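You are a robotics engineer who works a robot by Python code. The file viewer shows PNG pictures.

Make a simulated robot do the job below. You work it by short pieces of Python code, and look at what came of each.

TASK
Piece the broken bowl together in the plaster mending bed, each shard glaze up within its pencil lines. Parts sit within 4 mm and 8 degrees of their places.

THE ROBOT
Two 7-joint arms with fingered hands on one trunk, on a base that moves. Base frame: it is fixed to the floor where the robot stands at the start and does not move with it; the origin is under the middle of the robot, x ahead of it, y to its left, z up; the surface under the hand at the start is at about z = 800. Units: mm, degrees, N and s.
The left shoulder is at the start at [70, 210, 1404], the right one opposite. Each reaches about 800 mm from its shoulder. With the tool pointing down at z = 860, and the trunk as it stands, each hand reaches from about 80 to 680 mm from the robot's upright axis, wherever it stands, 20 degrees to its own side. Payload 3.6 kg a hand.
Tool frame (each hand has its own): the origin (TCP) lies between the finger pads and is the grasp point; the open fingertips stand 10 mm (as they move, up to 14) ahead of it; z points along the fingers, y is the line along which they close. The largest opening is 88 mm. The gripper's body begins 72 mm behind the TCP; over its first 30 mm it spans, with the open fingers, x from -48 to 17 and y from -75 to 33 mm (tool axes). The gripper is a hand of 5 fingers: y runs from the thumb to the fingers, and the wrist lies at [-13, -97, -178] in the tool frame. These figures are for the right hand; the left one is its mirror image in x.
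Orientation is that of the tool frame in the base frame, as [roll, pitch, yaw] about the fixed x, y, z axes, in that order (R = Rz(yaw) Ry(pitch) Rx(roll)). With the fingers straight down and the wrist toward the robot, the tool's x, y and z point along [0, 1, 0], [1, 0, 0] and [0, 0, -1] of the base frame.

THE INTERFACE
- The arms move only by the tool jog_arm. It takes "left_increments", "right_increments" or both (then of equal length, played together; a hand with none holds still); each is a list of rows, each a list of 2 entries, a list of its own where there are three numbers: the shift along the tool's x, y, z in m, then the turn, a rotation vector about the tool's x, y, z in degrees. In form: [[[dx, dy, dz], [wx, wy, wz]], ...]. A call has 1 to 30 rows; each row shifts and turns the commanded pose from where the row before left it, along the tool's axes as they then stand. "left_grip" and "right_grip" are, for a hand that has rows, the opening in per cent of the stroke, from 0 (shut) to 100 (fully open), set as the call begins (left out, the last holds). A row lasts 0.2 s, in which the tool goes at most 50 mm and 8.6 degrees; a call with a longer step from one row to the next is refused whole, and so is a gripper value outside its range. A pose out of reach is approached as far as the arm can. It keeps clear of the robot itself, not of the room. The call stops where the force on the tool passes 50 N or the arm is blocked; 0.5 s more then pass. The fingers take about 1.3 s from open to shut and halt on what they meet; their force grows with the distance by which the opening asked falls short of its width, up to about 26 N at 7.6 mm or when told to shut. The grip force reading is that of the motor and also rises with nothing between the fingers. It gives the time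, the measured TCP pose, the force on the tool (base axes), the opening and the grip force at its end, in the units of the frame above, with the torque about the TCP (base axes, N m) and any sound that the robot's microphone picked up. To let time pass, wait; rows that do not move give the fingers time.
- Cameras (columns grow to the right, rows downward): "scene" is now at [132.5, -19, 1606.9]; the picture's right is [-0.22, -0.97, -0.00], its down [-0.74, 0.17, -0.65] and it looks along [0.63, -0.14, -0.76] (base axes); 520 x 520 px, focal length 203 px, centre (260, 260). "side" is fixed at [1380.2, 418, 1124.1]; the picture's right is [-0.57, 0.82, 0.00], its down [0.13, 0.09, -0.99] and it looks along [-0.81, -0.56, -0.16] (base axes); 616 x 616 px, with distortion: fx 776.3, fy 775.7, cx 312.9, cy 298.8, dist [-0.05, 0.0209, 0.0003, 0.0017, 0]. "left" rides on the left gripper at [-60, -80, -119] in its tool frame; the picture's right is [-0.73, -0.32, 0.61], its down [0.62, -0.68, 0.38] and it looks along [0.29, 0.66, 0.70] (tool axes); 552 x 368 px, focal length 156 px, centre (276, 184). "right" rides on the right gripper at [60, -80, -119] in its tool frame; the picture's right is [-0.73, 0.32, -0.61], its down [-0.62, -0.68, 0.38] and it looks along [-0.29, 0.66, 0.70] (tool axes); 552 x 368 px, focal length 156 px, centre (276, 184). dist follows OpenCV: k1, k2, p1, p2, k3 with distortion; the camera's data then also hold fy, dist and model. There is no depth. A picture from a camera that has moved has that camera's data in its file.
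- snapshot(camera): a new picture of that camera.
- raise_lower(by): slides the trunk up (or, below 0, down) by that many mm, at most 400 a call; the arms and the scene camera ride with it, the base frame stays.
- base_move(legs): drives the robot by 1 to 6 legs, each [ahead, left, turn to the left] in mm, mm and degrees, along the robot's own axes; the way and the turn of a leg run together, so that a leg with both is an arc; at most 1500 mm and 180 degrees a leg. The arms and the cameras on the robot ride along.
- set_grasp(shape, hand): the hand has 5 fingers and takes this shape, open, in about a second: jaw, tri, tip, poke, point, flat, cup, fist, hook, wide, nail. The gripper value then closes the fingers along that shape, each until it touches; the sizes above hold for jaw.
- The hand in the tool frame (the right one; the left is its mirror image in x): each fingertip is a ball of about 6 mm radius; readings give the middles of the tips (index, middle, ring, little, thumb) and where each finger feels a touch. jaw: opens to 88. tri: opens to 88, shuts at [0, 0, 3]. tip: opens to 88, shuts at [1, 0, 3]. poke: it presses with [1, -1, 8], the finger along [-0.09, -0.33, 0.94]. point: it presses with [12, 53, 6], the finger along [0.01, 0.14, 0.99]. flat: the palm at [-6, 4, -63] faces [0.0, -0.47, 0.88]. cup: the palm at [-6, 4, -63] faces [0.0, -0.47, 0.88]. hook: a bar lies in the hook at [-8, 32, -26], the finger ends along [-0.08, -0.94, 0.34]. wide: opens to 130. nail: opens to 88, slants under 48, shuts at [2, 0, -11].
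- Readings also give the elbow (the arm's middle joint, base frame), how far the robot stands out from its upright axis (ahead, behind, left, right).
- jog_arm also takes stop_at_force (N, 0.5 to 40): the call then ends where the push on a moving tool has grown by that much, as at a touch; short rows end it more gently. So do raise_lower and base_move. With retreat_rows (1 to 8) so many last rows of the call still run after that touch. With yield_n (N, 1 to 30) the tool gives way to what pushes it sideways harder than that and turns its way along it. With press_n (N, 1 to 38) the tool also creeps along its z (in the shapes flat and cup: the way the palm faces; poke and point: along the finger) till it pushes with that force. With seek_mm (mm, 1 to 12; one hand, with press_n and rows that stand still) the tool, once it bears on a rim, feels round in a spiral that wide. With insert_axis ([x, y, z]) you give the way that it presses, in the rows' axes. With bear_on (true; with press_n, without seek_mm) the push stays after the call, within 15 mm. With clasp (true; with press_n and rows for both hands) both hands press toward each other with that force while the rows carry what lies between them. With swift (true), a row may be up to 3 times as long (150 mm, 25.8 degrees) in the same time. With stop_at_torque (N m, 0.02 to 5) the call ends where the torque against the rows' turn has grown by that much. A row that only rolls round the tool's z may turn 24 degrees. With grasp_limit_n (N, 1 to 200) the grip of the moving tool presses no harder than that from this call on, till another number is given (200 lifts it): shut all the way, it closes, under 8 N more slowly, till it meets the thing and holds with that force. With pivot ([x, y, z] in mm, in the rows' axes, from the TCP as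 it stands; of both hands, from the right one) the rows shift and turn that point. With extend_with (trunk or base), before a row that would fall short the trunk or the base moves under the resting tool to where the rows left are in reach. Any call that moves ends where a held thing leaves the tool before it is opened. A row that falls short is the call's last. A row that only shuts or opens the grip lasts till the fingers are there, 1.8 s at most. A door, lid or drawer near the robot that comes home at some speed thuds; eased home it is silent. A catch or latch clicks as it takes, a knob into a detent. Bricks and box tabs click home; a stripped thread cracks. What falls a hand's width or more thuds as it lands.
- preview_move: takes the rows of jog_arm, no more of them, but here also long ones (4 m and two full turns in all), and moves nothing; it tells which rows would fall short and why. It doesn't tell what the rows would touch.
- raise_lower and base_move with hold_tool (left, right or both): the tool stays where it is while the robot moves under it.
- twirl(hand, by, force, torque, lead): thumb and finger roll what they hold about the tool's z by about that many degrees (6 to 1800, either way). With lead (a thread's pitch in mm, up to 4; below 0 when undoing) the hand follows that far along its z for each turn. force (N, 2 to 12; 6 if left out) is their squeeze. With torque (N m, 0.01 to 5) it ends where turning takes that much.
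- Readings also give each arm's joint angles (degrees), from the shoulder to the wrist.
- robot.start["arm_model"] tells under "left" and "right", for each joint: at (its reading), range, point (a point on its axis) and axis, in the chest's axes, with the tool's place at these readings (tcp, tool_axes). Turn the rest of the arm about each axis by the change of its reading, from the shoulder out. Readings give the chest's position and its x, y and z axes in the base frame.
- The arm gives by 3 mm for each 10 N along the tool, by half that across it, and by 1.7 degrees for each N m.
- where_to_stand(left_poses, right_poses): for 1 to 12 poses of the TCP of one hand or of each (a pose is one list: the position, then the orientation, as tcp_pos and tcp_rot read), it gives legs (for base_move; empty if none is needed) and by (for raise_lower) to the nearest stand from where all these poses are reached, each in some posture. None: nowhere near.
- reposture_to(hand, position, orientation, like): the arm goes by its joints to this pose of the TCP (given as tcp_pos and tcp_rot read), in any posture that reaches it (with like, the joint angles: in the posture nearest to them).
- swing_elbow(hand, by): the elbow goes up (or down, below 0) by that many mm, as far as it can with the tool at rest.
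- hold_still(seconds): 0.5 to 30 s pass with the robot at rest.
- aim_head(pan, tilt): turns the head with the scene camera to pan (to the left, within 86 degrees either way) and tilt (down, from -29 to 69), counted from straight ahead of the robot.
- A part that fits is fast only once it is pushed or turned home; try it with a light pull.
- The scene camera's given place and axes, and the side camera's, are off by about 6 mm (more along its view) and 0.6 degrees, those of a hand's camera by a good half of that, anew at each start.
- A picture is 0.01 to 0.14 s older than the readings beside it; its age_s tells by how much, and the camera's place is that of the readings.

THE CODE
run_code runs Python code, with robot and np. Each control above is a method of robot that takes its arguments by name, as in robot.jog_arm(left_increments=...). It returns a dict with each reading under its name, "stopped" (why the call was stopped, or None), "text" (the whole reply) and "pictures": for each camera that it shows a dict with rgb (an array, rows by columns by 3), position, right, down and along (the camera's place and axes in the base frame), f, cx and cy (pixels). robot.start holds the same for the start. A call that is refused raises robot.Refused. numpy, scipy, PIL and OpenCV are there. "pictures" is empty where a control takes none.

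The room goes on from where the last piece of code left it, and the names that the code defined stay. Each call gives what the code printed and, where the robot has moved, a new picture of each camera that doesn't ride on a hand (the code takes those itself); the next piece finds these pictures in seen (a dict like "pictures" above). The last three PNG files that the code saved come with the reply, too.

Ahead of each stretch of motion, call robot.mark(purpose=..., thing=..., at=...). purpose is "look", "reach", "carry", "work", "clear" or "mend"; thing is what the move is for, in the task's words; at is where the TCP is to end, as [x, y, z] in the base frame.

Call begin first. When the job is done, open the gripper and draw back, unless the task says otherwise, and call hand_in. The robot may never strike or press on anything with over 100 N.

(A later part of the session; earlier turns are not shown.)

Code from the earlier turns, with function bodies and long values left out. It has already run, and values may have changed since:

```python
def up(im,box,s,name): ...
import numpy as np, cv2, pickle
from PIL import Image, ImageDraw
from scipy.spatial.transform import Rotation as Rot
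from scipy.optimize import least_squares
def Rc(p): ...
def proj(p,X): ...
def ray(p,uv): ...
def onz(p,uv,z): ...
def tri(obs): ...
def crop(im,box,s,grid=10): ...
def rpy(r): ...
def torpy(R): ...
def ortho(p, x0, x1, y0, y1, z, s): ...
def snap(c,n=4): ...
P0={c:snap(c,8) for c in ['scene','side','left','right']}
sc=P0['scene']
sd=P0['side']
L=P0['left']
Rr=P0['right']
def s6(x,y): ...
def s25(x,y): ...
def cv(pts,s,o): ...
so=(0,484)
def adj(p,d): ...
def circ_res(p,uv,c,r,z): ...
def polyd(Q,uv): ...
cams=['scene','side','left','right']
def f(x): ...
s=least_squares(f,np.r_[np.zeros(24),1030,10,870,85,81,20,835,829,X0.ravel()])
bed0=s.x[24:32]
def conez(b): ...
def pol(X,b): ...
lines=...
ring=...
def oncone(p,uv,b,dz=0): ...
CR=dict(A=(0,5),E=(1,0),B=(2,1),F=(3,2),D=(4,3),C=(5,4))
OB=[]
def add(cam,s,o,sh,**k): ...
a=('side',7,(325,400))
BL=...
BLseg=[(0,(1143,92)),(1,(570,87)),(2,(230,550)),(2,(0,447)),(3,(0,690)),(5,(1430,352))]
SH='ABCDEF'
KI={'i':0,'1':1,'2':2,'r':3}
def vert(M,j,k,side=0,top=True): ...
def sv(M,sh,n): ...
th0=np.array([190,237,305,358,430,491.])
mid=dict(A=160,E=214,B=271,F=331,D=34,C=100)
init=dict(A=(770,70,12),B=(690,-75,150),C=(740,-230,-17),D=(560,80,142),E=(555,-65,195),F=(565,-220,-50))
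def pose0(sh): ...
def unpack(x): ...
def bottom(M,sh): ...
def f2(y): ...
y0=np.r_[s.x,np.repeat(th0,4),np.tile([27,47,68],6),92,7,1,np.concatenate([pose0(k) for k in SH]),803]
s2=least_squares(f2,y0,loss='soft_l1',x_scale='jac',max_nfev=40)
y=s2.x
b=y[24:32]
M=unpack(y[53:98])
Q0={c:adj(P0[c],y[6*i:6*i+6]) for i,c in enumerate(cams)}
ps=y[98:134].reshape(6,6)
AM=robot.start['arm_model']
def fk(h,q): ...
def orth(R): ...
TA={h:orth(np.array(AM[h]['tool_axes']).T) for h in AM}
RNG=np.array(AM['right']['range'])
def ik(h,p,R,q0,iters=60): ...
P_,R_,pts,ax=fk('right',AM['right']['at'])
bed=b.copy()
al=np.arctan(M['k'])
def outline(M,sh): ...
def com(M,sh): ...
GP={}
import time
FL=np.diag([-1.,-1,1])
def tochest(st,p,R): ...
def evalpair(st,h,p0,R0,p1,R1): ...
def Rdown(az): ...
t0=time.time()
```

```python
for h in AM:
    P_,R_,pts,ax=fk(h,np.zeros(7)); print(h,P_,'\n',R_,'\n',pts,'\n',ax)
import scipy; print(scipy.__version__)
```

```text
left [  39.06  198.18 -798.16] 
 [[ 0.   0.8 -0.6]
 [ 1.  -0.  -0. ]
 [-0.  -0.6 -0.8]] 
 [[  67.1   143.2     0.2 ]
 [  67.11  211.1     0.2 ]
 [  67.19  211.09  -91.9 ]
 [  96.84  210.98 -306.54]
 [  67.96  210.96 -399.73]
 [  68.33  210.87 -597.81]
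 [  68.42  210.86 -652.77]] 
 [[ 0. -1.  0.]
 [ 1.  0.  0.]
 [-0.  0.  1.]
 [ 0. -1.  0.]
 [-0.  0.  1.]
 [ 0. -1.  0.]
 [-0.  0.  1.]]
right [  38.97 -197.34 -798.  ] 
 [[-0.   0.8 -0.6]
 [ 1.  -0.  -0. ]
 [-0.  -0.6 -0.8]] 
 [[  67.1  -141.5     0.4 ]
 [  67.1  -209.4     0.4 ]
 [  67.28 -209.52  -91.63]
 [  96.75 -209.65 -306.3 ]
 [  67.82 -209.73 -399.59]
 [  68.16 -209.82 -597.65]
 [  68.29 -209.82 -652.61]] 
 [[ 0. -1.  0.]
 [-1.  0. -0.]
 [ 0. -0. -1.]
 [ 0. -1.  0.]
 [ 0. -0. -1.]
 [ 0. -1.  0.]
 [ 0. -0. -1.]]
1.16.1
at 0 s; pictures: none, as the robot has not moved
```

```python
Z0={h:fk(h,np.zeros(7)) for h in AM}
def sik(h,p,R,sw=np.arange(-180,180,4.)):
    P_,R_,pts,ax=Z0[h]; s_=1 if h=='left' else -1
    S=pts[1]; E=pts[3]-S; Fv=pts[5]-pts[3]; E=E*[1,0,1]; Fv=Fv*[1,0,1]
    Rh=R@R_.T; W=p-Rh@(P_-pts[5])-S; d=np.linalg.norm(W)
    q4s=np.arange(19,146,.5); Ws=E+Rot.from_euler('y',-q4s[:,None],degrees=True).apply(Fv); ds=np.linalg.norm(Ws,axis=1)
    if d>ds[0]: return None,-(d-ds[0])
    q4=np.interp(-d,-ds,q4s); R4=Rot.from_euler('y',-q4,degrees=True); W0=E+R4.apply(Fv)
    def frame(w,e):
        a=w/np.linalg.norm(w); b=e-a*(a@e); b/=np.linalg.norm(b); return np.c_[a,b,np.cross(a,b)]
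    Rs0=frame(W,np.array([0,0,-1.]))@frame(W0,E).T
    Rs=Rot.from_rotvec(np.outer(np.radians(-s_*sw)*-1,W/d))*Rot.from_matrix(Rs0)
    e=Rs.as_euler('YXZ',degrees=True); wz=((Rs*R4).inv()*Rot.from_matrix(Rh)).as_euler('ZYZ',degrees=True)
    wrap=lambda a:(a+180)%360-180
    out=[]
    for e_ in (e,np.c_[wrap(e[:,0]+180),wrap(180-e[:,1]),wrap(e[:,2]+180)]):
        for w_ in (wz,np.c_[wrap(wz[:,0]+180),-wz[:,1],wrap(wz[:,2]+180)]):
            out.append(np.c_[-e_[:,0],s_*e_[:,1],s_*e_[:,2],np.full(len(e),q4),s_*w_[:,0],-w_[:,1],s_*w_[:,2],sw,Rs.apply(E)+S])
    q=np.vstack(out); m=np.minimum(q[:,:7]-RNG[:,0],RNG[:,1]-q[:,:7]).min(1)
    return q,m
P_,R_,_,_=fk('right',AM['right']['at']); q,m=sik('right',P_,R_); i=np.abs(q[:,:7]-AM['right']['at']).sum(1).argmin(); print(q[i])
P_,R_,_,_=fk('left',AM['left']['at']); q,m=sik('left',P_,R_); i=np.abs(q[:,:7]-AM['left']['at']).sum(1).argmin(); print(q[i])
def best(st,h,p,R,swmax=100):
    q,m=sik(h,*tochest(st,p,R))
    if q is None: return m-50,None
    m=np.where((np.abs(q[:,7])<=swmax)&(q[:,1]<90),m,-99); i=m.argmax(); return m[i],q[i]
for st in [(800,420,-90,1250),(880,420,-90,1250),(880,420,-90,1330)]:
    print(st)
    for h in ['right','left']:
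        o=[]
        for sh in SH:
            p0,R0,p1,R1=GP[sh]
            o.append('%s T%4.0f%4.0f F%4.0f%4.0f'%(sh,best(st,h,p0,R0)[0],best(st,h,p1,R1)[0],best(st,h,p0,R0@FL)[0],best(st,h,p1,R1@FL)[0]))
        print('  ',h[0],' | '.join(o))
```

```text
[   3.12   38.84  -13.52  108.34   24.55  -64.7    24.16   48.    109.13 -396.37 -240.9 ]
[  16.15   16.73  -28.75   88.22    4.16  -61.98   30.78   28.    175.    285.7  -278.67]
(800, 420, -90, 1250)
   r A T  39-191 F -12   2 | B T -15  -3 F  51 -87 | C T -63-180 F-144  -1 | D T -15 -75 F  25 -54 | E T   1-123 F  16 -12 | F T  48  15 F-127 -90
   l A T -17   8 F  43   9 | B T -61  27 F -53  10 | C T-149 -33 F-157  15 | D T   4 -15 F -25  19 | E T   7  44 F-186   8 | F T-193  12 F-248  16
(880, 420, -90, 1250)
   r A T  39-131 F  -7  17 | B T -12  11 F  51   1 | C T -63-130 F-122  12 | D T -13  14 F  32   3 | E T   5 -59 F   7  12 | F T  34  31 F-127  -3
   l A T -52  20 F  32   8 | B T -98  27 F-108  11 | C T-195 -27 F-184  13 | D T -81 -22 F-118  19 | E T -82  39 F-247   8 | F T-250   5 F-291  17
(880, 420, -90, 1330)
   r A T  45-168 F  -1  16 | B T  -1  10 F  56 -61 | C T-101-167 F-156  12 | D T  -6 -75 F  47   1 | E T  13-100 F   4   8 | F T -76  25 F-161 -60
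   l A T -90  15 F  28  15 | B T-133  44 F-143  18 | C T-226 -31 F-215  20 | D T-117 -16 F-153  26 | E T-118  55 F-276  15 | F T-279   8 F-319  23
at 0 s; pictures: none, as the robot has not moved
```

```python
crop(Rr['rgb'],(0,150,300,368),5,20).save('a.png')
crop(L['rgb'],(330,200,552,368),5,20).save('b.png')
crop(sc['rgb'],(200,310,360,450),7,10).save('c.png')
```

```text
at 0 s; pictures: a.png, b.png, c.png
```

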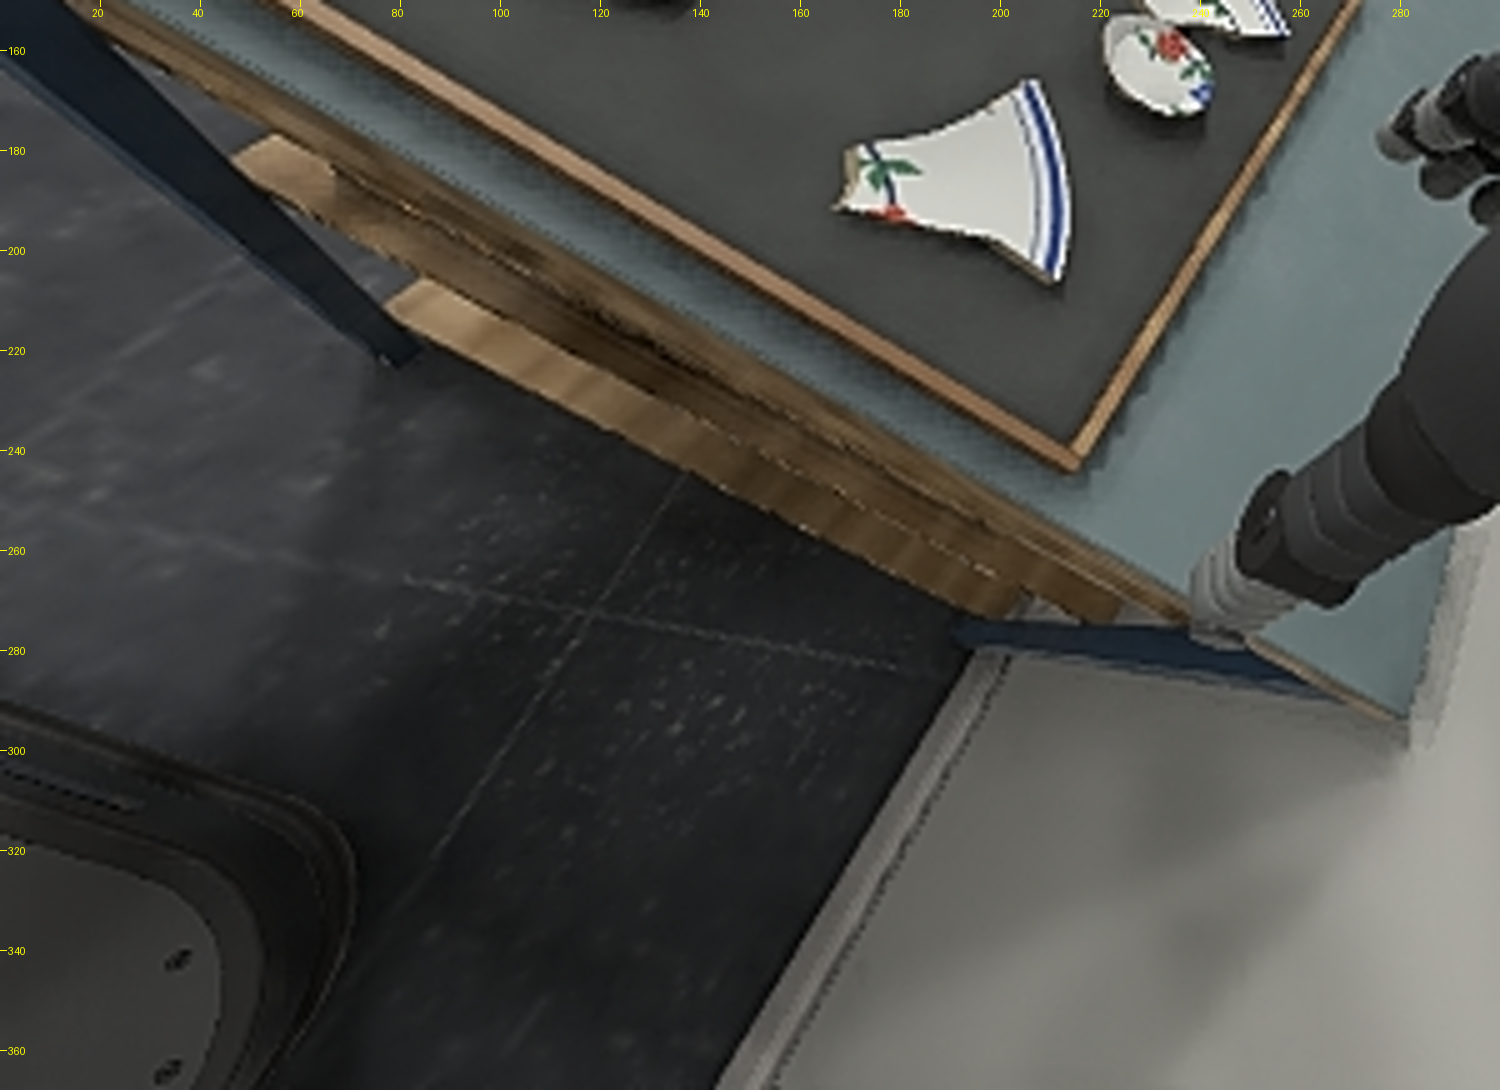

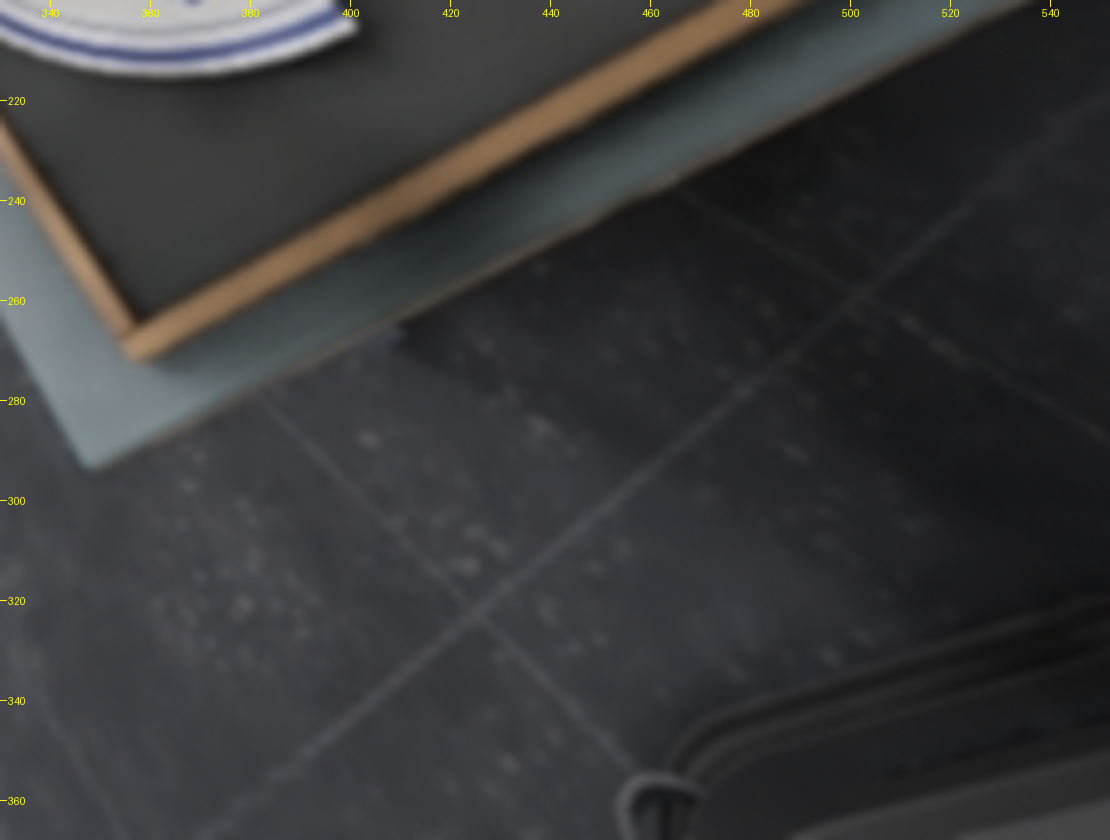

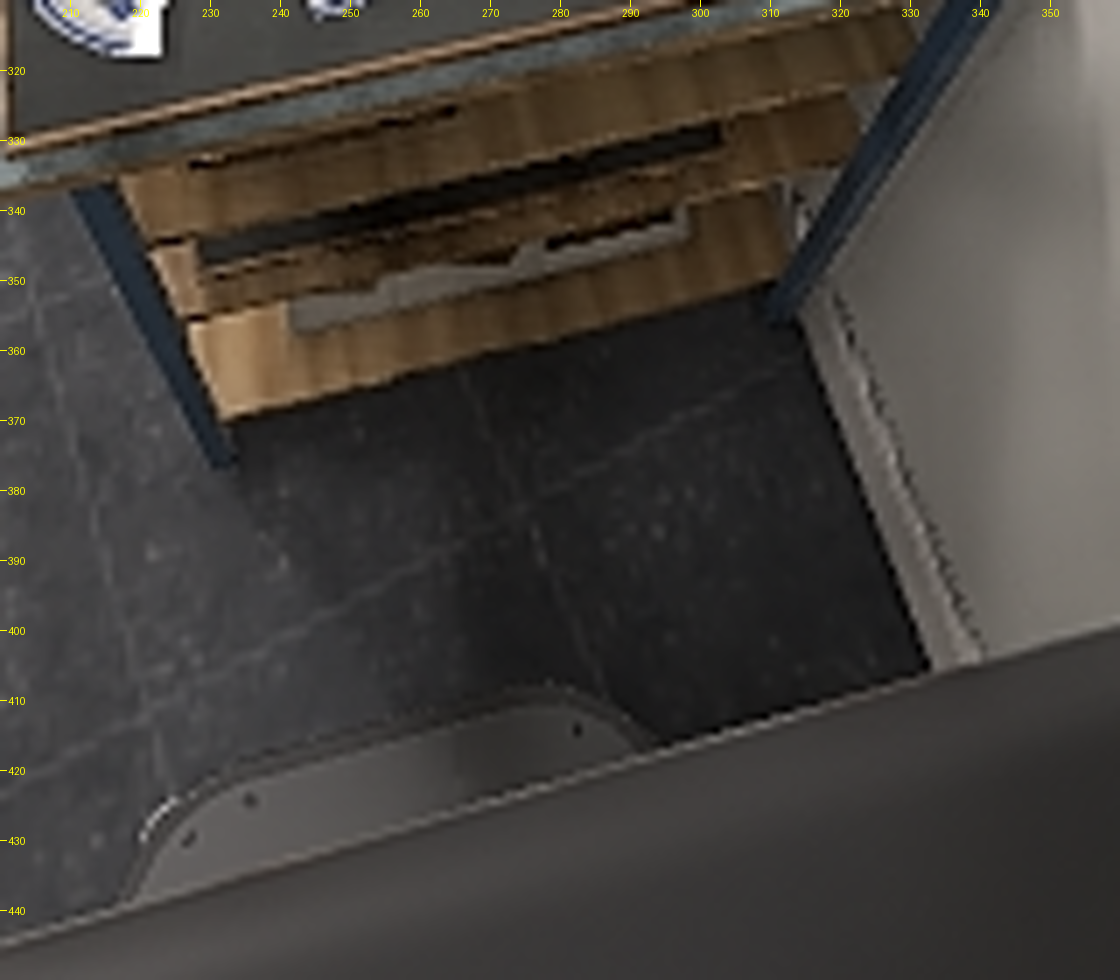

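```python
print('bolt',tri([(Q0['scene'],(282.5,414.3)),(Q0['right'],(35.5,342))]))
print('leg',onz(Q0['scene'],[(230,377),(233.5,376)],0),onz(Q0['right'],[(76,221),(80,223.5),(84,220)],0))
print('leg top',tri([(Q0['scene'],(210,338)),(Q0['right'],(0,161))]))
for z in (20,100,200,300): print(z,onz(Q0['right'],[(0,290),(58,309),(70,322),(68,342),(52,367)],z)[:,:2].tolist().__len__(),np.round(onz(Q0['right'],[(0,290),(58,309),(70,322),(68,342),(52,367)],z)[:,:2]).tolist(),np.round(onz(Q0['left'],[(552,319),(474,342),(464,353)],z)[:,:2]).tolist(),np.round(onz(Q0['scene'],[(220,430),(232,420),(274,408),(290,415)],z)[:,:2]).tolist())
def rolled(p,R,a): return p,R@Rot.from_euler('y',a,degrees=True).as_matrix()
def pairscore(st,h,p0,R0,p1,R1):
    m0,q0=best(st,h,p0,R0); 
    if q0 is None: return m0,None,None
    m1,q1=best(st,h,p1,R1)
    return min(m0,m1),q0,q1
t0=time.time()
RES={}
for sh in SH:
    p0,R0,p1,R1=GP[sh]; out=[]
    for h in ['right','left']:
        for mode in 'TF':
            F_=FL if mode=='F' else np.eye(3); bb=(-999,)
            for x0 in range(500,1101,100):
                for hd in (-120,-90,-60):
                    for zc in (1200,1280,1360):
                        st=(x0,430 if hd==-90 else 480,hd,zc); m,q0,q1=pairscore(st,h,p0,R0@F_,p1,R1@F_)
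                        if m>bb[0]: bb=(m,st,q0,q1)
            print(sh,h,mode,np.round(bb[0]),bb[1],None if bb[3] is None else (np.round(bb[2][:8]).astype(int).tolist(),np.round(bb[3][:8]).astype(int).tolist()))
print(time.time()-t0)
```

```text
bolt (array([ 182.34, -150.68,  252.14]), [array([0.3, 0.1]), array([-0.1, -0.6])])
leg [[471.96 124.16   0.  ]
 [472.77  99.47   0.  ]] [[470.41 115.84   0.  ]
 [468.83  97.31   0.  ]
 [487.05  99.2    0.  ]]
leg top (array([499.94, 125.76, 597.65]), [array([4.9, 6.5]), array([  6.1, -18.3])])
20 5 [[206.0, 73.0], [208.0, -104.0], [188.0, -168.0], [141.0, -211.0], [79.0, -226.0]] [[204.0, -116.0], [205.0, 109.0], [188.0, 161.0]] [[201.0, 216.0], [233.0, 139.0], [234.0, -128.0], [178.0, -216.0]]
100 5 [[221.0, 50.0], [223.0, -113.0], [204.0, -172.0], [160.0, -213.0], [103.0, -227.0]] [[224.0, -100.0], [225.0, 108.0], [209.0, 155.0]] [[198.0, 204.0], [228.0, 131.0], [229.0, -123.0], [176.0, -206.0]]
200 5 [[239.0, 22.0], [241.0, -125.0], [224.0, -179.0], [184.0, -215.0], [133.0, -228.0]] [[249.0, -80.0], [250.0, 106.0], [235.0, 149.0]] [[193.0, 189.0], [221.0, 122.0], [223.0, -116.0], [173.0, -194.0]]
300 5 [[258.0, -6.0], [259.0, -137.0], [244.0, -185.0], [209.0, -217.0], [163.0, -229.0]] [[273.0, -60.0], [274.0, 104.0], [262.0, 142.0]] [[189.0, 175.0], [215.0, 112.0], [216.0, -109.0], [170.0, -181.0]]
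A right T -4.0 (1100, 480, -60, 1360) ([-27, 53, 4, 54, 112, -70, -131, 100], [50, -27, 100, 53, -138, -85, 134, -100])
A right F 18.0 (1100, 480, -60, 1280) ([63, -5, 129, 111, -29, -33, -28, -88], [47, 72, -82, 113, 63, -60, 6, 100])
A left T -6.0 (800, 480, -120, 1360) ([58, 11, -114, 60, 80, -86, -171, 100], [4, 54, -33, 46, 140, -87, -135, 100])
A left F 27.0 (500, 430, -90, 1360) ([31, 54, -79, 84, 106, -32, -80, 100], [67, 6, 120, 67, -75, -52, -14, -100])
B right T 27.0 (1100, 480, -60, 1280) ([64, 19, 120, 57, -122, -53, 91, -96], [-22, 10, -1, 114, -43, -39, 58, 16])
B right F 22.0 (1000, 480, -60, 1360) ([-3, 57, -22, 47, -50, 43, 83, 100], [62, 37, -103, 77, 79, -59, -108, 100])
B left T 25.0 (800, 480, -120, 1280) ([62, 30, -97, 46, 130, -56, -97, 100], [-35, 10, 29, 113, -6, -20, 31, 44])
B left F 16.0 (500, 480, -120, 1360) ([9, -7, 37, 79, -44, -63, 64, -16], [5, 63, -20, 19, 91, -64, 148, 100])
C right T -33.0 (900, 480, -60, 1200) ([55, 62, -75, 47, 129, -52, -77, 100], [70, 11, -103, 36, 140, -114, -133, 100])
C right F -55.0 (1000, 480, -60, 1200) None
C left T -28.0 (700, 480, -120, 1200) ([60, -13, 66, 44, -95, -71, 81, -64], [72, 21, 119, 67, -134, -109, 131, -100])
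C left F -76.0 (700, 480, -120, 1200) None
D right T 30.0 (1000, 480, -60, 1200) ([70, 8, 116, 104, -96, -49, 57, -88], [61, 57, -93, 90, -24, 51, 72, 100])
D right F 19.0 (1000, 430, -90, 1360) ([-2, 59, -32, 69, 118, -38, -90, 100], [68, -4, -120, 72, 71, -62, 144, 100])
D left T 32.0 (600, 480, -120, 1200) ([66, 61, -99, 109, 106, -46, -71, 100], [67, 9, 113, 87, 35, 45, -84, -88])
D left F 8.0 (500, 430, -90, 1360) ([-13, -13, -24, 89, -54, -73, 80, -28], [40, 56, -64, 35, 96, -58, -87, 100])
E right T 6.0 (1100, 480, -60, 1360) ([27, 26, 103, 45, -46, -32, 17, -44], [-2, -15, 10, 81, -85, -75, 98, -24])
E right F 14.0 (800, 480, -60, 1280) ([11, 67, -38, 64, 119, -67, -113, 100], [75, 14, -106, 61, 90, -61, -45, 100])
E left T 36.0 (800, 480, -120, 1360) ([51, 13, -90, 40, 79, -19, -13, 84], [-30, 38, 12, 75, -41, 44, 66, 80])
E left F 4.0 (500, 480, -120, 1360) ([56, -19, 105, 49, -118, -65, 124, -100], [-31, 62, 11, 54, 76, -60, 112, 100])
F right T 49.0 (800, 480, -60, 1280) ([25, 62, -47, 51, 114, -32, -56, 96], [50, 26, -90, 80, -30, -26, 97, 80])
F right F -75.0 (800, 480, -60, 1200) None
F left T 29.0 (500, 480, -120, 1360) ([36, 6, 13, 31, -42, -52, 78, -4], [-18, 24, 48, 60, -51, -32, 95, 44])
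F left F -90.0 (500, 480, -120, 1200) None
2.5357306003570557
at 0 s; pictures: none, as the robot has not moved
```

```python
def best(st,h,p,R,sw=np.arange(0,96,5.)):
    q,m=sik(h,*tochest(st,p,R),sw)
    if q is None: return m-50,None
    m=np.minimum(m,np.minimum(q[:,1]+8,100-q[:,1])); m=np.minimum(m,(q[:,3]-22)); i=m.argmax(); return m[i],q[i]
def ymin(hd):
    a=np.radians(hd+90); return 128+25+100+130*(abs(np.cos(a))+abs(np.sin(a)))
STS=[(x0,ymin(hd)+dy,hd,zc) for x0 in range(500,1251,75) for hd in (-130,-110,-90,-70,-50) for zc in (1200,1270,1340,1400) for dy in (0,120)]
t0=time.time(); TAB={}
for sh in SH:
    p0,R0,p1,R1=GP[sh]
    for h in ['right','left']:
        for mode in 'TF':
            F_=FL if mode=='F' else np.eye(3); o=[]
            for lean in (-30,-15,0,15,30):
                Ry=Rot.from_euler('y',lean,degrees=True).as_matrix()
                a=np.array([best(st,h,p0,R0@F_@Ry)[0] for st in STS]); b_=np.array([best(st,h,p1,R1@F_@Ry)[0] for st in STS])
                TAB[sh,h,mode,lean]=(a,b_); o.append('%3d:%4.0f%4.0f |%4.0f'%(lean,a.max(),b_.max(),np.minimum(a,b_).max()))
            print(sh,h[0],mode,'   '.join(o))
print(time.time()-t0)
```

```text
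A r T -30:  54 -32 | -35   -15:  54 -30 | -32     0:  54 -18 | -30    15:  54 -12 | -31    30:  42  -5 | -31
A r F -30:  25  39 |  19   -15:  24  35 |  24     0:  28  31 |  28    15:  38  35 |  27    30:  42  36 |  26
A l T -30:  11  26 | -14   -15:   6  46 |  -7     0:  -0  53 |  -3    15:  -2  53 |  -2    30:  -6  54 |  -6
A l F -30:  54  48 |  35   -15:  53  39 |  37     0:  54  28 |  28    15:  54  20 |  20    30:  54  12 |  12
B r T -30: -17  30 | -17   -15:  -3  39 |  -3     0:  10  49 |  10    15:  18  53 |  18    30:  27  54 |  27
B r F -30:  54  47 |  42   -15:  54  36 |  36     0:  54  24 |  24    15:  54  13 |  13    30:  53   7 |  -3
B l T -30:  -1  54 |  -1   -15:  17  54 |  14     0:  35  54 |  28    15:  51  54 |  33    30:  54  52 |  44
B l F -30:  39  22 |  22   -15:  30  21 |  21     0:  22  24 |  12    15:   7  37 |   4    30:   1  48 |  -7
C r T -30:  53  -1 |  -1   -15:  51  -9 |  -9     0:  47 -17 | -17    15:  36 -26 | -26    30:  14 -31 | -56
C r F -30: -77  11 | -77   -15: -17  21 | -17     0:   3  29 |   3    15:  14  39 |  10    30:  22  52 |  20
C l T -30:  32 -24 | -30   -15:  28 -13 | -30     0:  14  -1 | -27    15:   7  12 | -34    30:  -9  23 | -54
C l F -30: -98  51 | -98   -15: -55  39 | -55     0:  18  31 |   4    15:  37  31 |   8    30:  47  27 |  12
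D r T -30:   4  54 |  -5   -15:   6  53 |   5     0:  15  49 |  12    15:  25  29 |   6    30:  33  11 |   1
D r F -30:  54   4 |   4   -15:  54  13 |  13     0:  54  23 |  21    15:  54  34 |  21    30:  54  38 |  20
D l T -30:  19  22 |  15   -15:  35  21 |  20     0:  50   9 |   9    15:  53  -7 |  -7    30:  53 -20 | -20
D l F -30:  27  44 |   7   -15:  17  37 |   7     0:   9  30 |   5    15:   1  38 |  -1    30:  -6  46 |  -6
E r T -30:  18   0 | -24   -15:  29  12 |  -4     0:  34  17 |   5    15:  41  22 |  15    30:  49  27 |  24
E r F -30:  54  51 |  34   -15:  53  39 |  26     0:  44  29 |  20    15:  27  21 |   8    30:  10  11 |  -8
E l T -30:  52  54 |  25   -15:  53  54 |  27     0:  54  54 |  31    15:  54  54 |  39    30:  54  54 |  39
E l F -30:   2  29 |   2   -15:  -3  32 |  -3     0:  -3  22 |  -3    15:  -5  24 |  -5    30: -16  22 | -16
F r T -30:  53  53 |  37   -15:  51  54 |  37     0:  51  54 |  39    15:  50  54 |  37    30:  42  54 |  29
F r F -30: -73  19 | -75   -15: -25  23 | -25     0: -13  20 | -13    15:  -2  20 |  -2    30:   3  15 |  -9
F l T -30:  38  51 |  35   -15:  31  46 |  29     0:  22  39 |  22    15:   7  36 |   7    30:   2  28 |   2
F l F -30: -94  13 | -94   -15: -58  23 | -58     0:  -2  30 |  -4    15:  16  39 |   6    30:  33  50 |  10
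54.367613315582275
at 0 s; pictures: none, as the robot has not moved
```

```python
def opts(sh,hands):
    return [k for k in TAB if k[0]==sh and k[1] in hands and (abs(k[3])<=15 or (k[1]=='left')==(k[3]>0))]
for hands in (['right'],['right','left']):
    print(hands)
    Tb=np.array([np.max([np.minimum(*TAB[k]) for k in opts(sh,hands)],0) for sh in SH])
    order=np.argsort(-np.minimum(np.maximum(Tb,-10),20).sum(0))[:12]
    for i in order:
        print(np.round(STS[i]).astype(int),[ (sh+max(opts(sh,hands),key=lambda k:min(TAB[k][0][i],TAB[k][1][i])-abs(k[3])*.1).__repr__()[4:].replace("'",'').replace(' ',''),int(Tb[j,i])) for j,sh in enumerate(SH)])
for k in [('C','right','F',0),('C','right','F',15),('C','right','F',30),('C','left','F',0),('C','left','F',15),('C','left','F',30)]:
    a,b_=TAB[k]; print(k,[(np.round(STS[i]).astype(int).tolist(),int(a[i]),int(b_[i])) for i in list(np.argsort(-a)[:2])+list(np.argsort(-np.minimum(a,b_))[:2])])
```

```text
['right']
[ 875  436  -50 1340] [('A,right,F,15)', 0), ('B,right,F,-15)', 30), ('C,right,F,15)', 0), ('D,right,F,0)', 12), ('E,right,F,-30)', 18), ('F,right,T,-15)', 33)]
[ 875  436  -50 1400] [('A,right,F,15)', 5), ('B,right,F,-15)', 35), ('C,right,F,15)', -73), ('D,right,F,0)', 18), ('E,right,F,-30)', 12), ('F,right,T,-30)', 21)]
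[ 950  436  -50 1340] [('A,right,F,15)', 5), ('B,right,F,-15)', 29), ('C,right,F,15)', 3), ('D,right,F,0)', 11), ('E,right,F,-30)', 2), ('F,right,T,-30)', 27)]
[ 800  436  -50 1400] [('A,right,F,0)', -6), ('B,right,F,-30)', 35), ('C,right,F,15)', -87), ('D,right,F,15)', 19), ('E,right,F,-30)', 28), ('F,right,T,-15)', 26)]
[ 950  420  -70 1340] [('A,right,F,15)', 5), ('B,right,F,-30)', 39), ('C,right,T,-30)', -21), ('D,right,F,0)', 13), ('E,right,F,-30)', 12), ('F,right,T,-30)', 29)]
[ 800  436  -50 1340] [('A,right,F,0)', -12), ('B,right,F,-30)', 35), ('C,right,F,15)', -2), ('D,right,F,0)', 14), ('E,right,F,-15)', 24), ('F,right,T,-15)', 34)]
[1025  383  -90 1270] [('A,right,F,15)', 4), ('B,right,F,-30)', 31), ('C,right,F,15)', 2), ('D,right,F,15)', 8), ('E,right,F,-30)', 5), ('F,right,T,-30)', 31)]
[ 875  420  -70 1400] [('A,right,F,15)', 0), ('B,right,F,-30)', 21), ('C,right,F,15)', -108), ('D,right,F,15)', 11), ('E,right,F,-30)', 20), ('F,right,T,-30)', 14)]
[ 875  420  -70 1340] [('A,right,F,15)', -9), ('B,right,F,-30)', 28), ('C,right,F,15)', -72), ('D,right,F,15)', 12), ('E,right,F,-30)', 26), ('F,right,T,-15)', 27)]
[ 800  556  -50 1270] [('A,right,F,15)', -16), ('B,right,F,-30)', 28), ('C,right,T,-30)', -108), ('D,right,F,15)', 12), ('E,right,F,-30)', 24), ('F,right,T,-30)', 33)]
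[ 950  420  -70 1270] [('A,right,F,15)', -2), ('B,right,F,-30)', 34), ('C,right,F,15)', -6), ('D,right,F,0)', 6), ('E,right,F,-30)', 14), ('F,right,T,-15)', 36)]
[ 725  436  -50 1340] [('A,right,F,0)', -10), ('B,right,F,-30)', 27), ('C,right,F,15)', -72), ('D,right,F,15)', 10), ('E,right,F,-30)', 29), ('F,right,T,0)', 27)]
['right', 'left']
[ 575  436 -130 1340] [('A,left,F,-15)', 16), ('B,left,T,0)', 19), ('C,left,F,30)', 12), ('D,left,T,-15)', 12), ('E,left,T,30)', 14), ('F,left,T,-15)', 19)]
[ 500  420 -110 1270] [('A,left,F,-15)', 12), ('B,left,T,30)', 29), ('C,left,F,30)', 9), ('D,left,T,-15)', 6), ('E,left,T,30)', 20), ('F,left,T,-15)', 13)]
[ 650  436 -130 1340] [('A,left,F,-15)', 15), ('B,left,T,0)', 18), ('C,left,F,30)', 7), ('D,left,T,-15)', 1), ('E,left,T,30)', 20), ('F,left,T,-15)', 16)]
[ 500  383  -90 1270] [('A,left,F,-15)', 25), ('B,left,T,30)', 35), ('C,left,F,30)', 0), ('D,left,T,-15)', 0), ('E,left,T,30)', 29), ('F,left,T,-15)', 17)]
[ 500  436 -130 1270] [('A,left,F,-15)', 10), ('B,left,T,15)', 19), ('C,left,F,15)', 8), ('D,left,T,-15)', 16), ('E,left,T,30)', 4), ('F,left,T,-15)', 13)]
[ 575  420 -110 1340] [('A,left,F,0)', 19), ('B,left,T,15)', 30), ('C,left,F,30)', -54), ('D,left,T,-15)', 1), ('E,left,T,30)', 28), ('F,left,T,-15)', 22)]
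[ 875  436  -50 1340] [('A,right,F,15)', 0), ('B,right,F,-15)', 30), ('C,right,F,15)', 0), ('D,right,F,0)', 12), ('E,right,F,-30)', 18), ('F,right,T,-15)', 33)]
[ 500  420 -110 1340] [('A,left,F,-15)', 21), ('B,left,T,30)', 33), ('C,left,F,30)', -70), ('D,left,T,-15)', 11), ('E,left,T,30)', 9), ('F,left,T,-15)', 22)]
[ 725  436 -130 1340] [('A,left,F,-15)', 14), ('B,left,T,30)', 20), ('C,left,F,15)', 7), ('D,left,F,0)', -10), ('E,left,T,15)', 21), ('F,left,T,-15)', 17)]
[ 650  436 -130 1400] [('A,left,F,-15)', 21), ('B,left,T,0)', 23), ('C,left,F,30)', -64), ('D,left,T,-15)', 5), ('E,left,T,30)', 21), ('F,left,T,-15)', 13)]
[ 500  383  -90 1340] [('A,left,F,-15)', 32), ('B,left,T,30)', 35), ('C,left,F,30)', -86), ('D,left,T,-15)', 5), ('E,left,T,30)', 20), ('F,left,T,-15)', 13)]
[ 575  420 -110 1270] [('A,left,F,-15)', 11), ('B,left,T,15)', 27), ('C,left,F,15)', 7), ('D,left,T,-15)', -2), ('E,left,T,30)', 25), ('F,left,T,-15)', 11)]
('C', 'right', 'F', 0) [([1100, 436, -50, 1270], 2, 9), ([1175, 436, -50, 1200], 0, -1), ([1100, 436, -50, 1270], 2, 9), ([1175, 436, -50, 1200], 0, -1)]
('C', 'right', 'F', 15) [([1175, 436, -50, 1270], 13, 9), ([1250, 436, -50, 1200], 13, 0), ([1250, 420, -70, 1200], 11, 10), ([1175, 436, -50, 1270], 13, 9)]
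('C', 'right', 'F', 30) [([1175, 436, -50, 1270], 22, 10), ([1250, 436, -50, 1200], 20, 2), ([1100, 436, -50, 1340], 20, 22), ([1175, 420, -70, 1270], 18, 20)]
('C', 'left', 'F', 0) [([800, 436, -130, 1200], 17, -4), ([725, 436, -130, 1200], 14, -2), ([725, 436, -130, 1270], 9, 3), ([650, 436, -130, 1270], 8, 3)]
('C', 'left', 'F', 15) [([875, 436, -130, 1200], 37, -8), ([800, 436, -130, 1200], 36, -8), ([575, 420, -110, 1270], 11, 7), ([500, 436, -130, 1270], 7, 7)]
('C', 'left', 'F', 30) [([875, 436, -130, 1200], 47, -20), ([725, 420, -110, 1200], 46, -14), ([575, 436, -130, 1340], 12, 12), ([500, 420, -110, 1270], 18, 9)]
at 0 s; pictures: none, as the robot has not moved
```

```python
crop(np.clip(sd['rgb']*1.3,0,255),(370,60,616,616),2.4,20).save('a.png')
ims=[np.clip(ortho(Q0[c],-600,1400,-600,1400,0,0.35).astype(float)*1.6,0,255).astype(np.uint8) for c in ('left','right')]
I=Image.fromarray(np.hstack(ims)); d=ImageDraw.Draw(I)
for k in (0,700):
    for x in range(-400,1400,200): d.line([k,(1400-x)*.35,k+700,(1400-x)*.35],fill=(255,255,0)); d.text((k+2,(1400-x)*.35),str(x))
    for y_ in range(-400,1400,200): d.line([k+(1400-y_)*.35,0,k+(1400-y_)*.35,700],fill=(255,255,0)); d.text((k+(1400-y_)*.35,2),str(y_))
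I.save('b.png')
for z in (850,900,920): print(z,onz(Q0['side'],[(389,258),(520,268),(440,247)],z))
```

```text
850 [[ -796.88  -786.     850.  ]
 [ -806.3   -358.24   850.  ]
 [-1239.87  -818.25   850.  ]]
900 [[-398.35 -565.85  900.  ]
 [-406.05 -216.7   900.  ]
 [-759.93 -592.17  900.  ]]
920 [[-238.95 -477.79  920.  ]
 [-245.95 -160.09  920.  ]
 [-567.96 -501.74  920.  ]]
at 0 s; pictures: a.png, b.png
```

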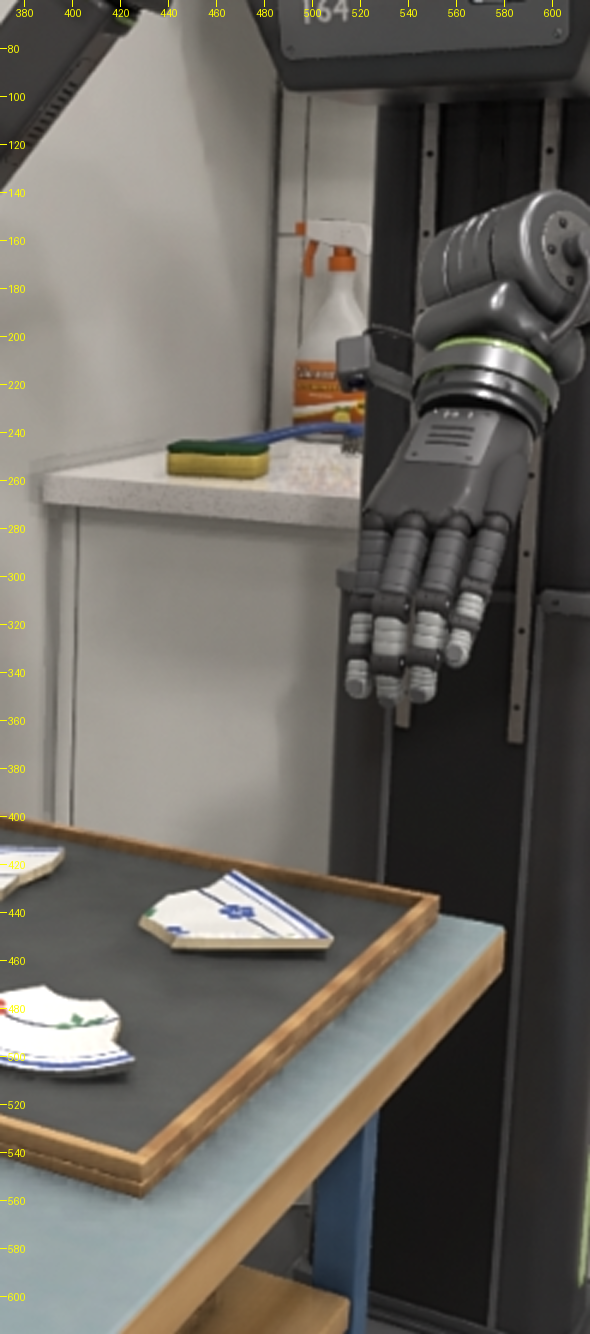

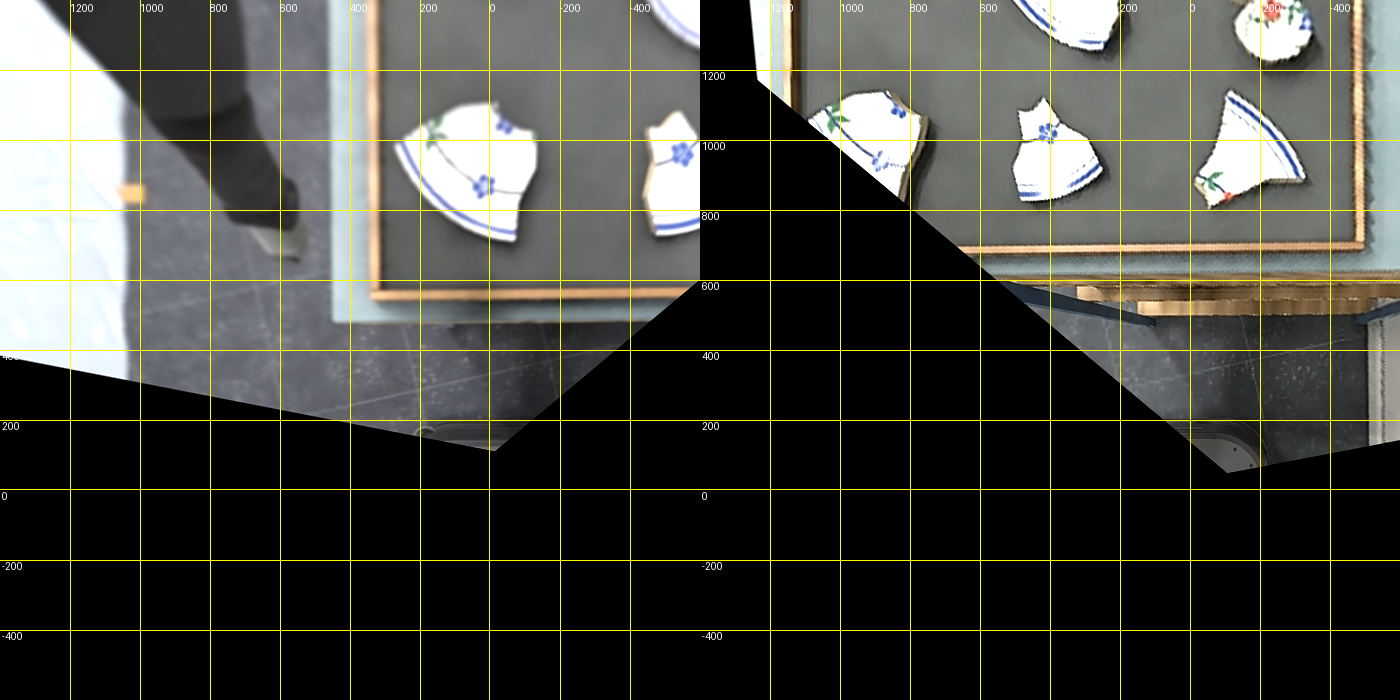

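```python
robot.mark(purpose='reach',thing='foot shard',at=[655,-240,820])
r=robot.set_grasp(shape='tip',hand='left'); print(r['text'])
t0=time.time()
STS=[(x0,ymin(hd)+5,hd,zc) for x0 in range(480,760,40) for hd in (-160,-150,-140,-130,-120,-110) for zc in (1240,1280,1320,1360)]
cand=dict(A=[('F',l) for l in (-10,0,15)],B=[('T',l) for l in (0,15)],C=[('F',l) for l in (0,15,25)],D=[('T',0),('T',-10),('F',0),('F',15)],E=[('T',l) for l in (0,15,25)],F=[('T',0),('T',-10)])
TB={}
for sh in SH:
    p0,R0,p1,R1=GP[sh]
    for mode,lean in cand[sh]:
        X=(FL if mode=='F' else np.eye(3))@Rot.from_euler('y',lean,degrees=True).as_matrix()
        TB[sh,mode,lean]=np.array([[best(st,'left',p0,R0@X)[0],best(st,'left',p1,R1@X)[0]] for st in STS])
TB['G','T',0]=np.array([[best(st,'left',np.array([655,-240,820.]),Rdown(-85))[0],best(st,'left',np.array([1044,5,850.]),Rdown(20))[0]] for st in STS])
Tb=np.array([np.max([TB[k].min(1) for k in TB if k[0]==sh],0) for sh in SH+'G'])
for i in np.argsort(-np.minimum(Tb,15).sum(0))[:8]:
    print(np.round(STS[i]).astype(int),' '.join('%s%s%d:%d/%d'%(*k,*TB[k][i]) for k in TB))
print(time.time()-t0)
p=snap('left'); crop(p['rgb'],(150,100,400,330),4,20).save('a.png')
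p=snap('side'); crop(p['rgb'],(480,180,616,380),4,20).save('b.png')
```

```text
time: 0.9
left_tcp_pos: [541.3, 148.9, 944.1]
left_tcp_rot: [-180.0, 0.0, 90.0]
left_contact_force: [0.2, -0.5, -0.2]
left_wrist_torque: [-0.01, 0.01, 0.0]
left_gripper_width: 87.8
left_finger_force: 0.0
left_shape: tip
left_fingertips: [[-1.2, 49.5, 0.8], [7.8, -3.7, -35.9], [21.9, -6.8, -43.2], [30.9, -7.3, -47.0], [0.2, -49.9, 0.6]]
left_joint angles: [15.9, 16.1, -28.0, 88.3, 3.8, -62.2, 30.1]
left_elbow: [175.4, 281.7, 1124.8]
right_tcp_pos: [486.9, -292.8, 1006.2]
right_tcp_rot: [-179.9, -0.1, 90.0]
right_contact_force: [0.1, -0.8, 0.0]
right_wrist_torque: [0.02, -0.01, 0.01]
right_gripper_width: 87.7
right_finger_force: 0.1
right_shape: jaw
right_fingertips: [[5.0, 48.7, 1.9], [-9.3, 50.4, 2.8], [-22.8, 49.6, 0.5], [-36.6, 47.7, -16.0], [0.9, -50.0, 0.5]]
right_joint angles: [3.2, 38.9, -13.6, 108.3, 24.6, -64.7, 24.2]
right_elbow: [110.1, -396.9, 1161.4]
trunk travel left (down, up): [-940.0, 0.0]
robot x, y, heading: [-2.1, 0.3, 0.3]
stands out: [599.0, 267.0, 353.0, 474.0]
chest position: [3.4, -1.0, 1404.9]
chest axes: [[1.0, 0.0, -0.0021], [0.0, 1.0, 0.0006], [0.0021, -0.0006, 1.0]]
head pan, tilt: [-12.9, 49.5]
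[ 640  441 -140 1360] AF-10:22/15 AF0:18/10 AF15:14/6 BT0:23/16 BT15:35/14 CF0:-83/13 CF15:-53/12 CF25:11/11 DT0:42/-1 DT-10:36/6 DF0:-10/12 DF15:-11/16 ET0:51/-56 ET15:47/7 ET25:45/15 FT0:13/17 FT-10:17/15 GT0:36/3
[ 640  436 -150 1360] AF-10:15/9 AF0:12/11 AF15:8/5 BT0:21/14 BT15:25/11 CF0:-76/12 CF15:1/10 CF25:15/10 DT0:39/4 DT-10:35/12 DF0:-11/11 DF15:-11/12 ET0:34/-78 ET15:35/-51 ET25:39/4 FT0:12/12 FT-10:17/10 GT0:37/7
[ 560  441 -130 1320] AF-10:18/12 AF0:19/9 AF15:15/4 BT0:16/23 BT15:27/19 CF0:-83/10 CF15:-53/10 CF25:11/10 DT0:36/0 DT-10:28/8 DF0:-16/10 DF15:-16/15 ET0:45/-70 ET15:39/0 ET25:37/10 FT0:9/22 FT-10:14/19 GT0:37/0
[ 600  441 -140 1320] AF-10:16/10 AF0:14/7 AF15:10/2 BT0:18/15 BT15:28/12 CF0:-68/9 CF15:13/9 CF25:23/9 DT0:37/0 DT-10:31/8 DF0:-15/8 DF15:-15/13 ET0:40/-61 ET15:36/2 ET25:35/11 FT0:7/15 FT-10:13/13 GT0:34/0
[ 680  436 -150 1360] AF-10:16/7 AF0:14/9 AF15:10/4 BT0:25/11 BT15:30/6 CF0:-69/9 CF15:11/9 CF25:21/9 DT0:43/0 DT-10:39/7 DF0:-10/10 DF15:-10/9 ET0:44/-9 ET15:44/8 ET25:41/14 FT0:10/11 FT-10:16/9 GT0:34/4
[ 680  441 -140 1360] AF-10:24/13 AF0:20/10 AF15:16/5 BT0:27/14 BT15:40/13 CF0:-79/13 CF15:0/10 CF25:16/9 DT0:45/-7 DT-10:39/0 DF0:-9/11 DF15:-10/16 ET0:53/3 ET15:47/16 ET25:42/18 FT0:13/17 FT-10:16/15 GT0:34/0
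[ 560  441 -140 1320] AF-10:14/11 AF0:14/7 AF15:8/3 BT0:14/20 BT15:24/17 CF0:-77/10 CF15:-1/10 CF25:14/10 DT0:32/4 DT-10:26/13 DF0:-15/9 DF15:-16/13 ET0:34/-92 ET15:31/-62 ET25:30/-2 FT0:8/17 FT-10:14/15 GT0:38/4
[ 600  441 -140 1360] AF-10:19/16 AF0:17/11 AF15:12/7 BT0:19/19 BT15:30/16 CF0:-90/13 CF15:-61/13 CF25:0/14 DT0:40/3 DT-10:32/11 DF0:-11/13 DF15:-11/17 ET0:45/-84 ET15:45/-57 ET25:44/3 FT0:14/18 FT-10:18/17 GT0:39/7
6.643847465515137
at 1 s; pictures: scene, side, a.png, b.png
```

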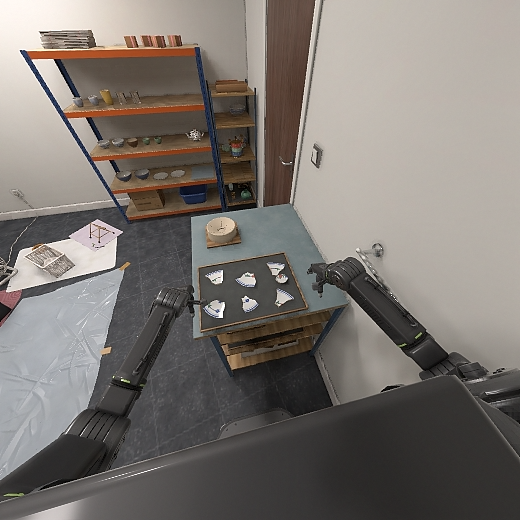

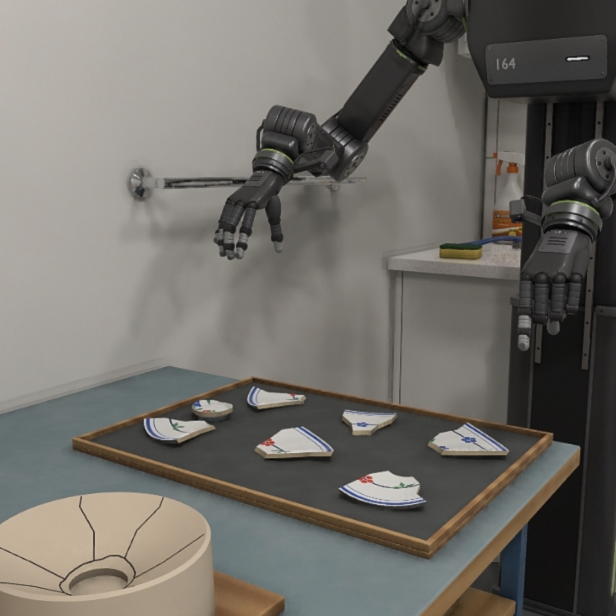

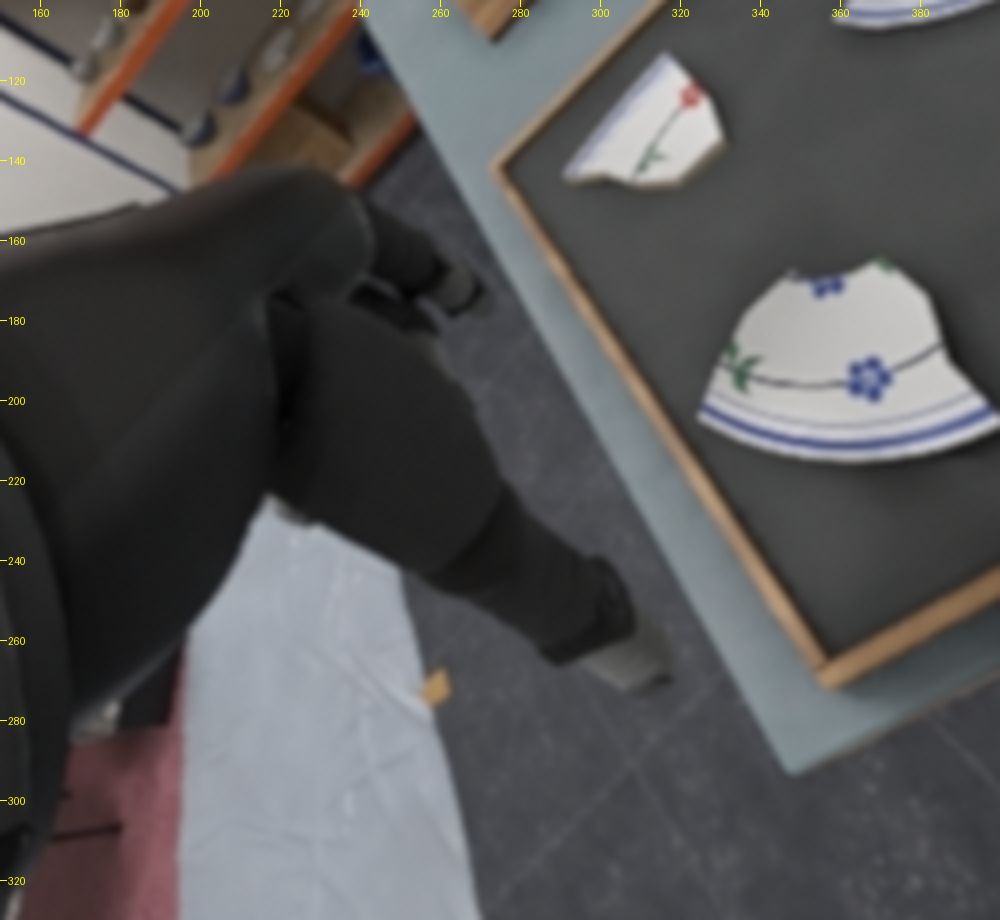

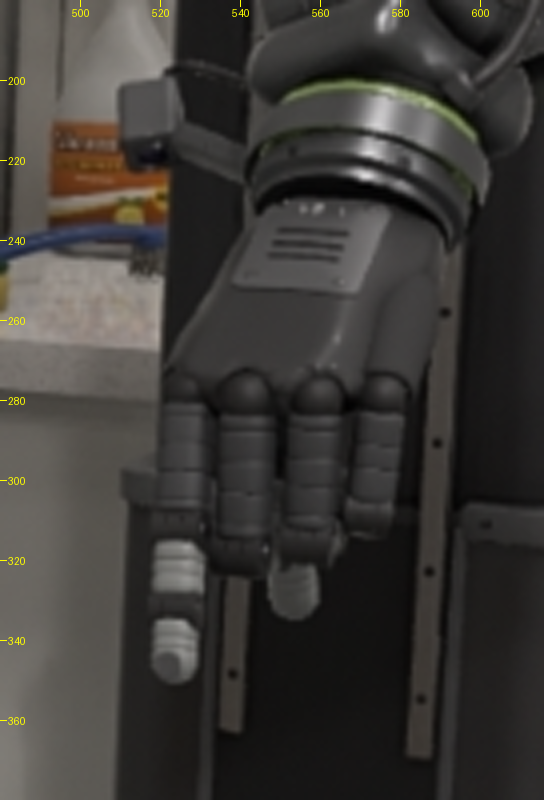

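```python
LOG=[]
def brief(r,h='left'):
    print('t',r['time'],'stop',r['stopped'],'pos',r[h+'_tcp_pos'],'rot',r[h+'_tcp_rot'],'F',r[h+'_contact_force'],'T',r[h+'_wrist_torque'],'w',r[h+'_gripper_width'],'ff',r[h+'_finger_force'])
    print('  q',r[h+'_joint angles'],'tips',r[h+'_fingertips'][0],r[h+'_fingertips'][4],'base',r['robot x, y, heading'],'chest',r['chest position'],{k:v for k,v in r.items() if 'touch' in k or 'sound' in k or 'heard' in k})
def snap(c,n=4):
    rs=[robot.snapshot(camera=c) for i in range(n)]; ps=[q['pictures'][c] for q in rs]
    p=dict(ps[-1]); p['rgb']=np.mean([q['rgb'].astype(np.float32) for q in ps],axis=0); p['cam']=c
    p['rd']={k:v for k,v in rs[-1].items() if k not in('pictures',)}
    return p
robot.mark(purpose='reach',thing='foot shard',at=[655,-240,820])
r=robot.base_move(legs=[[170,130,0],[-83,361,-70]]); brief(r)
P1={c:snap(c,6) for c in cams}
print(P1['left']['rd'].keys())
Image.fromarray(cv2.resize(np.vstack([P1['left']['rgb'],P1['right']['rgb']]).astype(np.uint8),None,fx=2,fy=2,interpolation=cv2.INTER_CUBIC)).save('c.png')
```

```text
t 5.8 stop None pos [622.1, -12.2, 943.1] rot [-179.9, 0.0, 19.0] F [-0.1, 0.1, -0.3] T [-0.01, 0.0, -0.01] w 87.8 ff 0.0
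  q [15.8, 16.1, -28.0, 88.2, 3.8, -62.1, 30.1] tips [-1.2, 49.5, 0.8] [0.2, -49.9, 0.6] base [301.2, 450.9, -71.1] chest [303.6, 448.8, 1404.2] {}
dict_keys(['stopped', 'text', 'taken'])
at 6 s; pictures: scene, side, c.png
```

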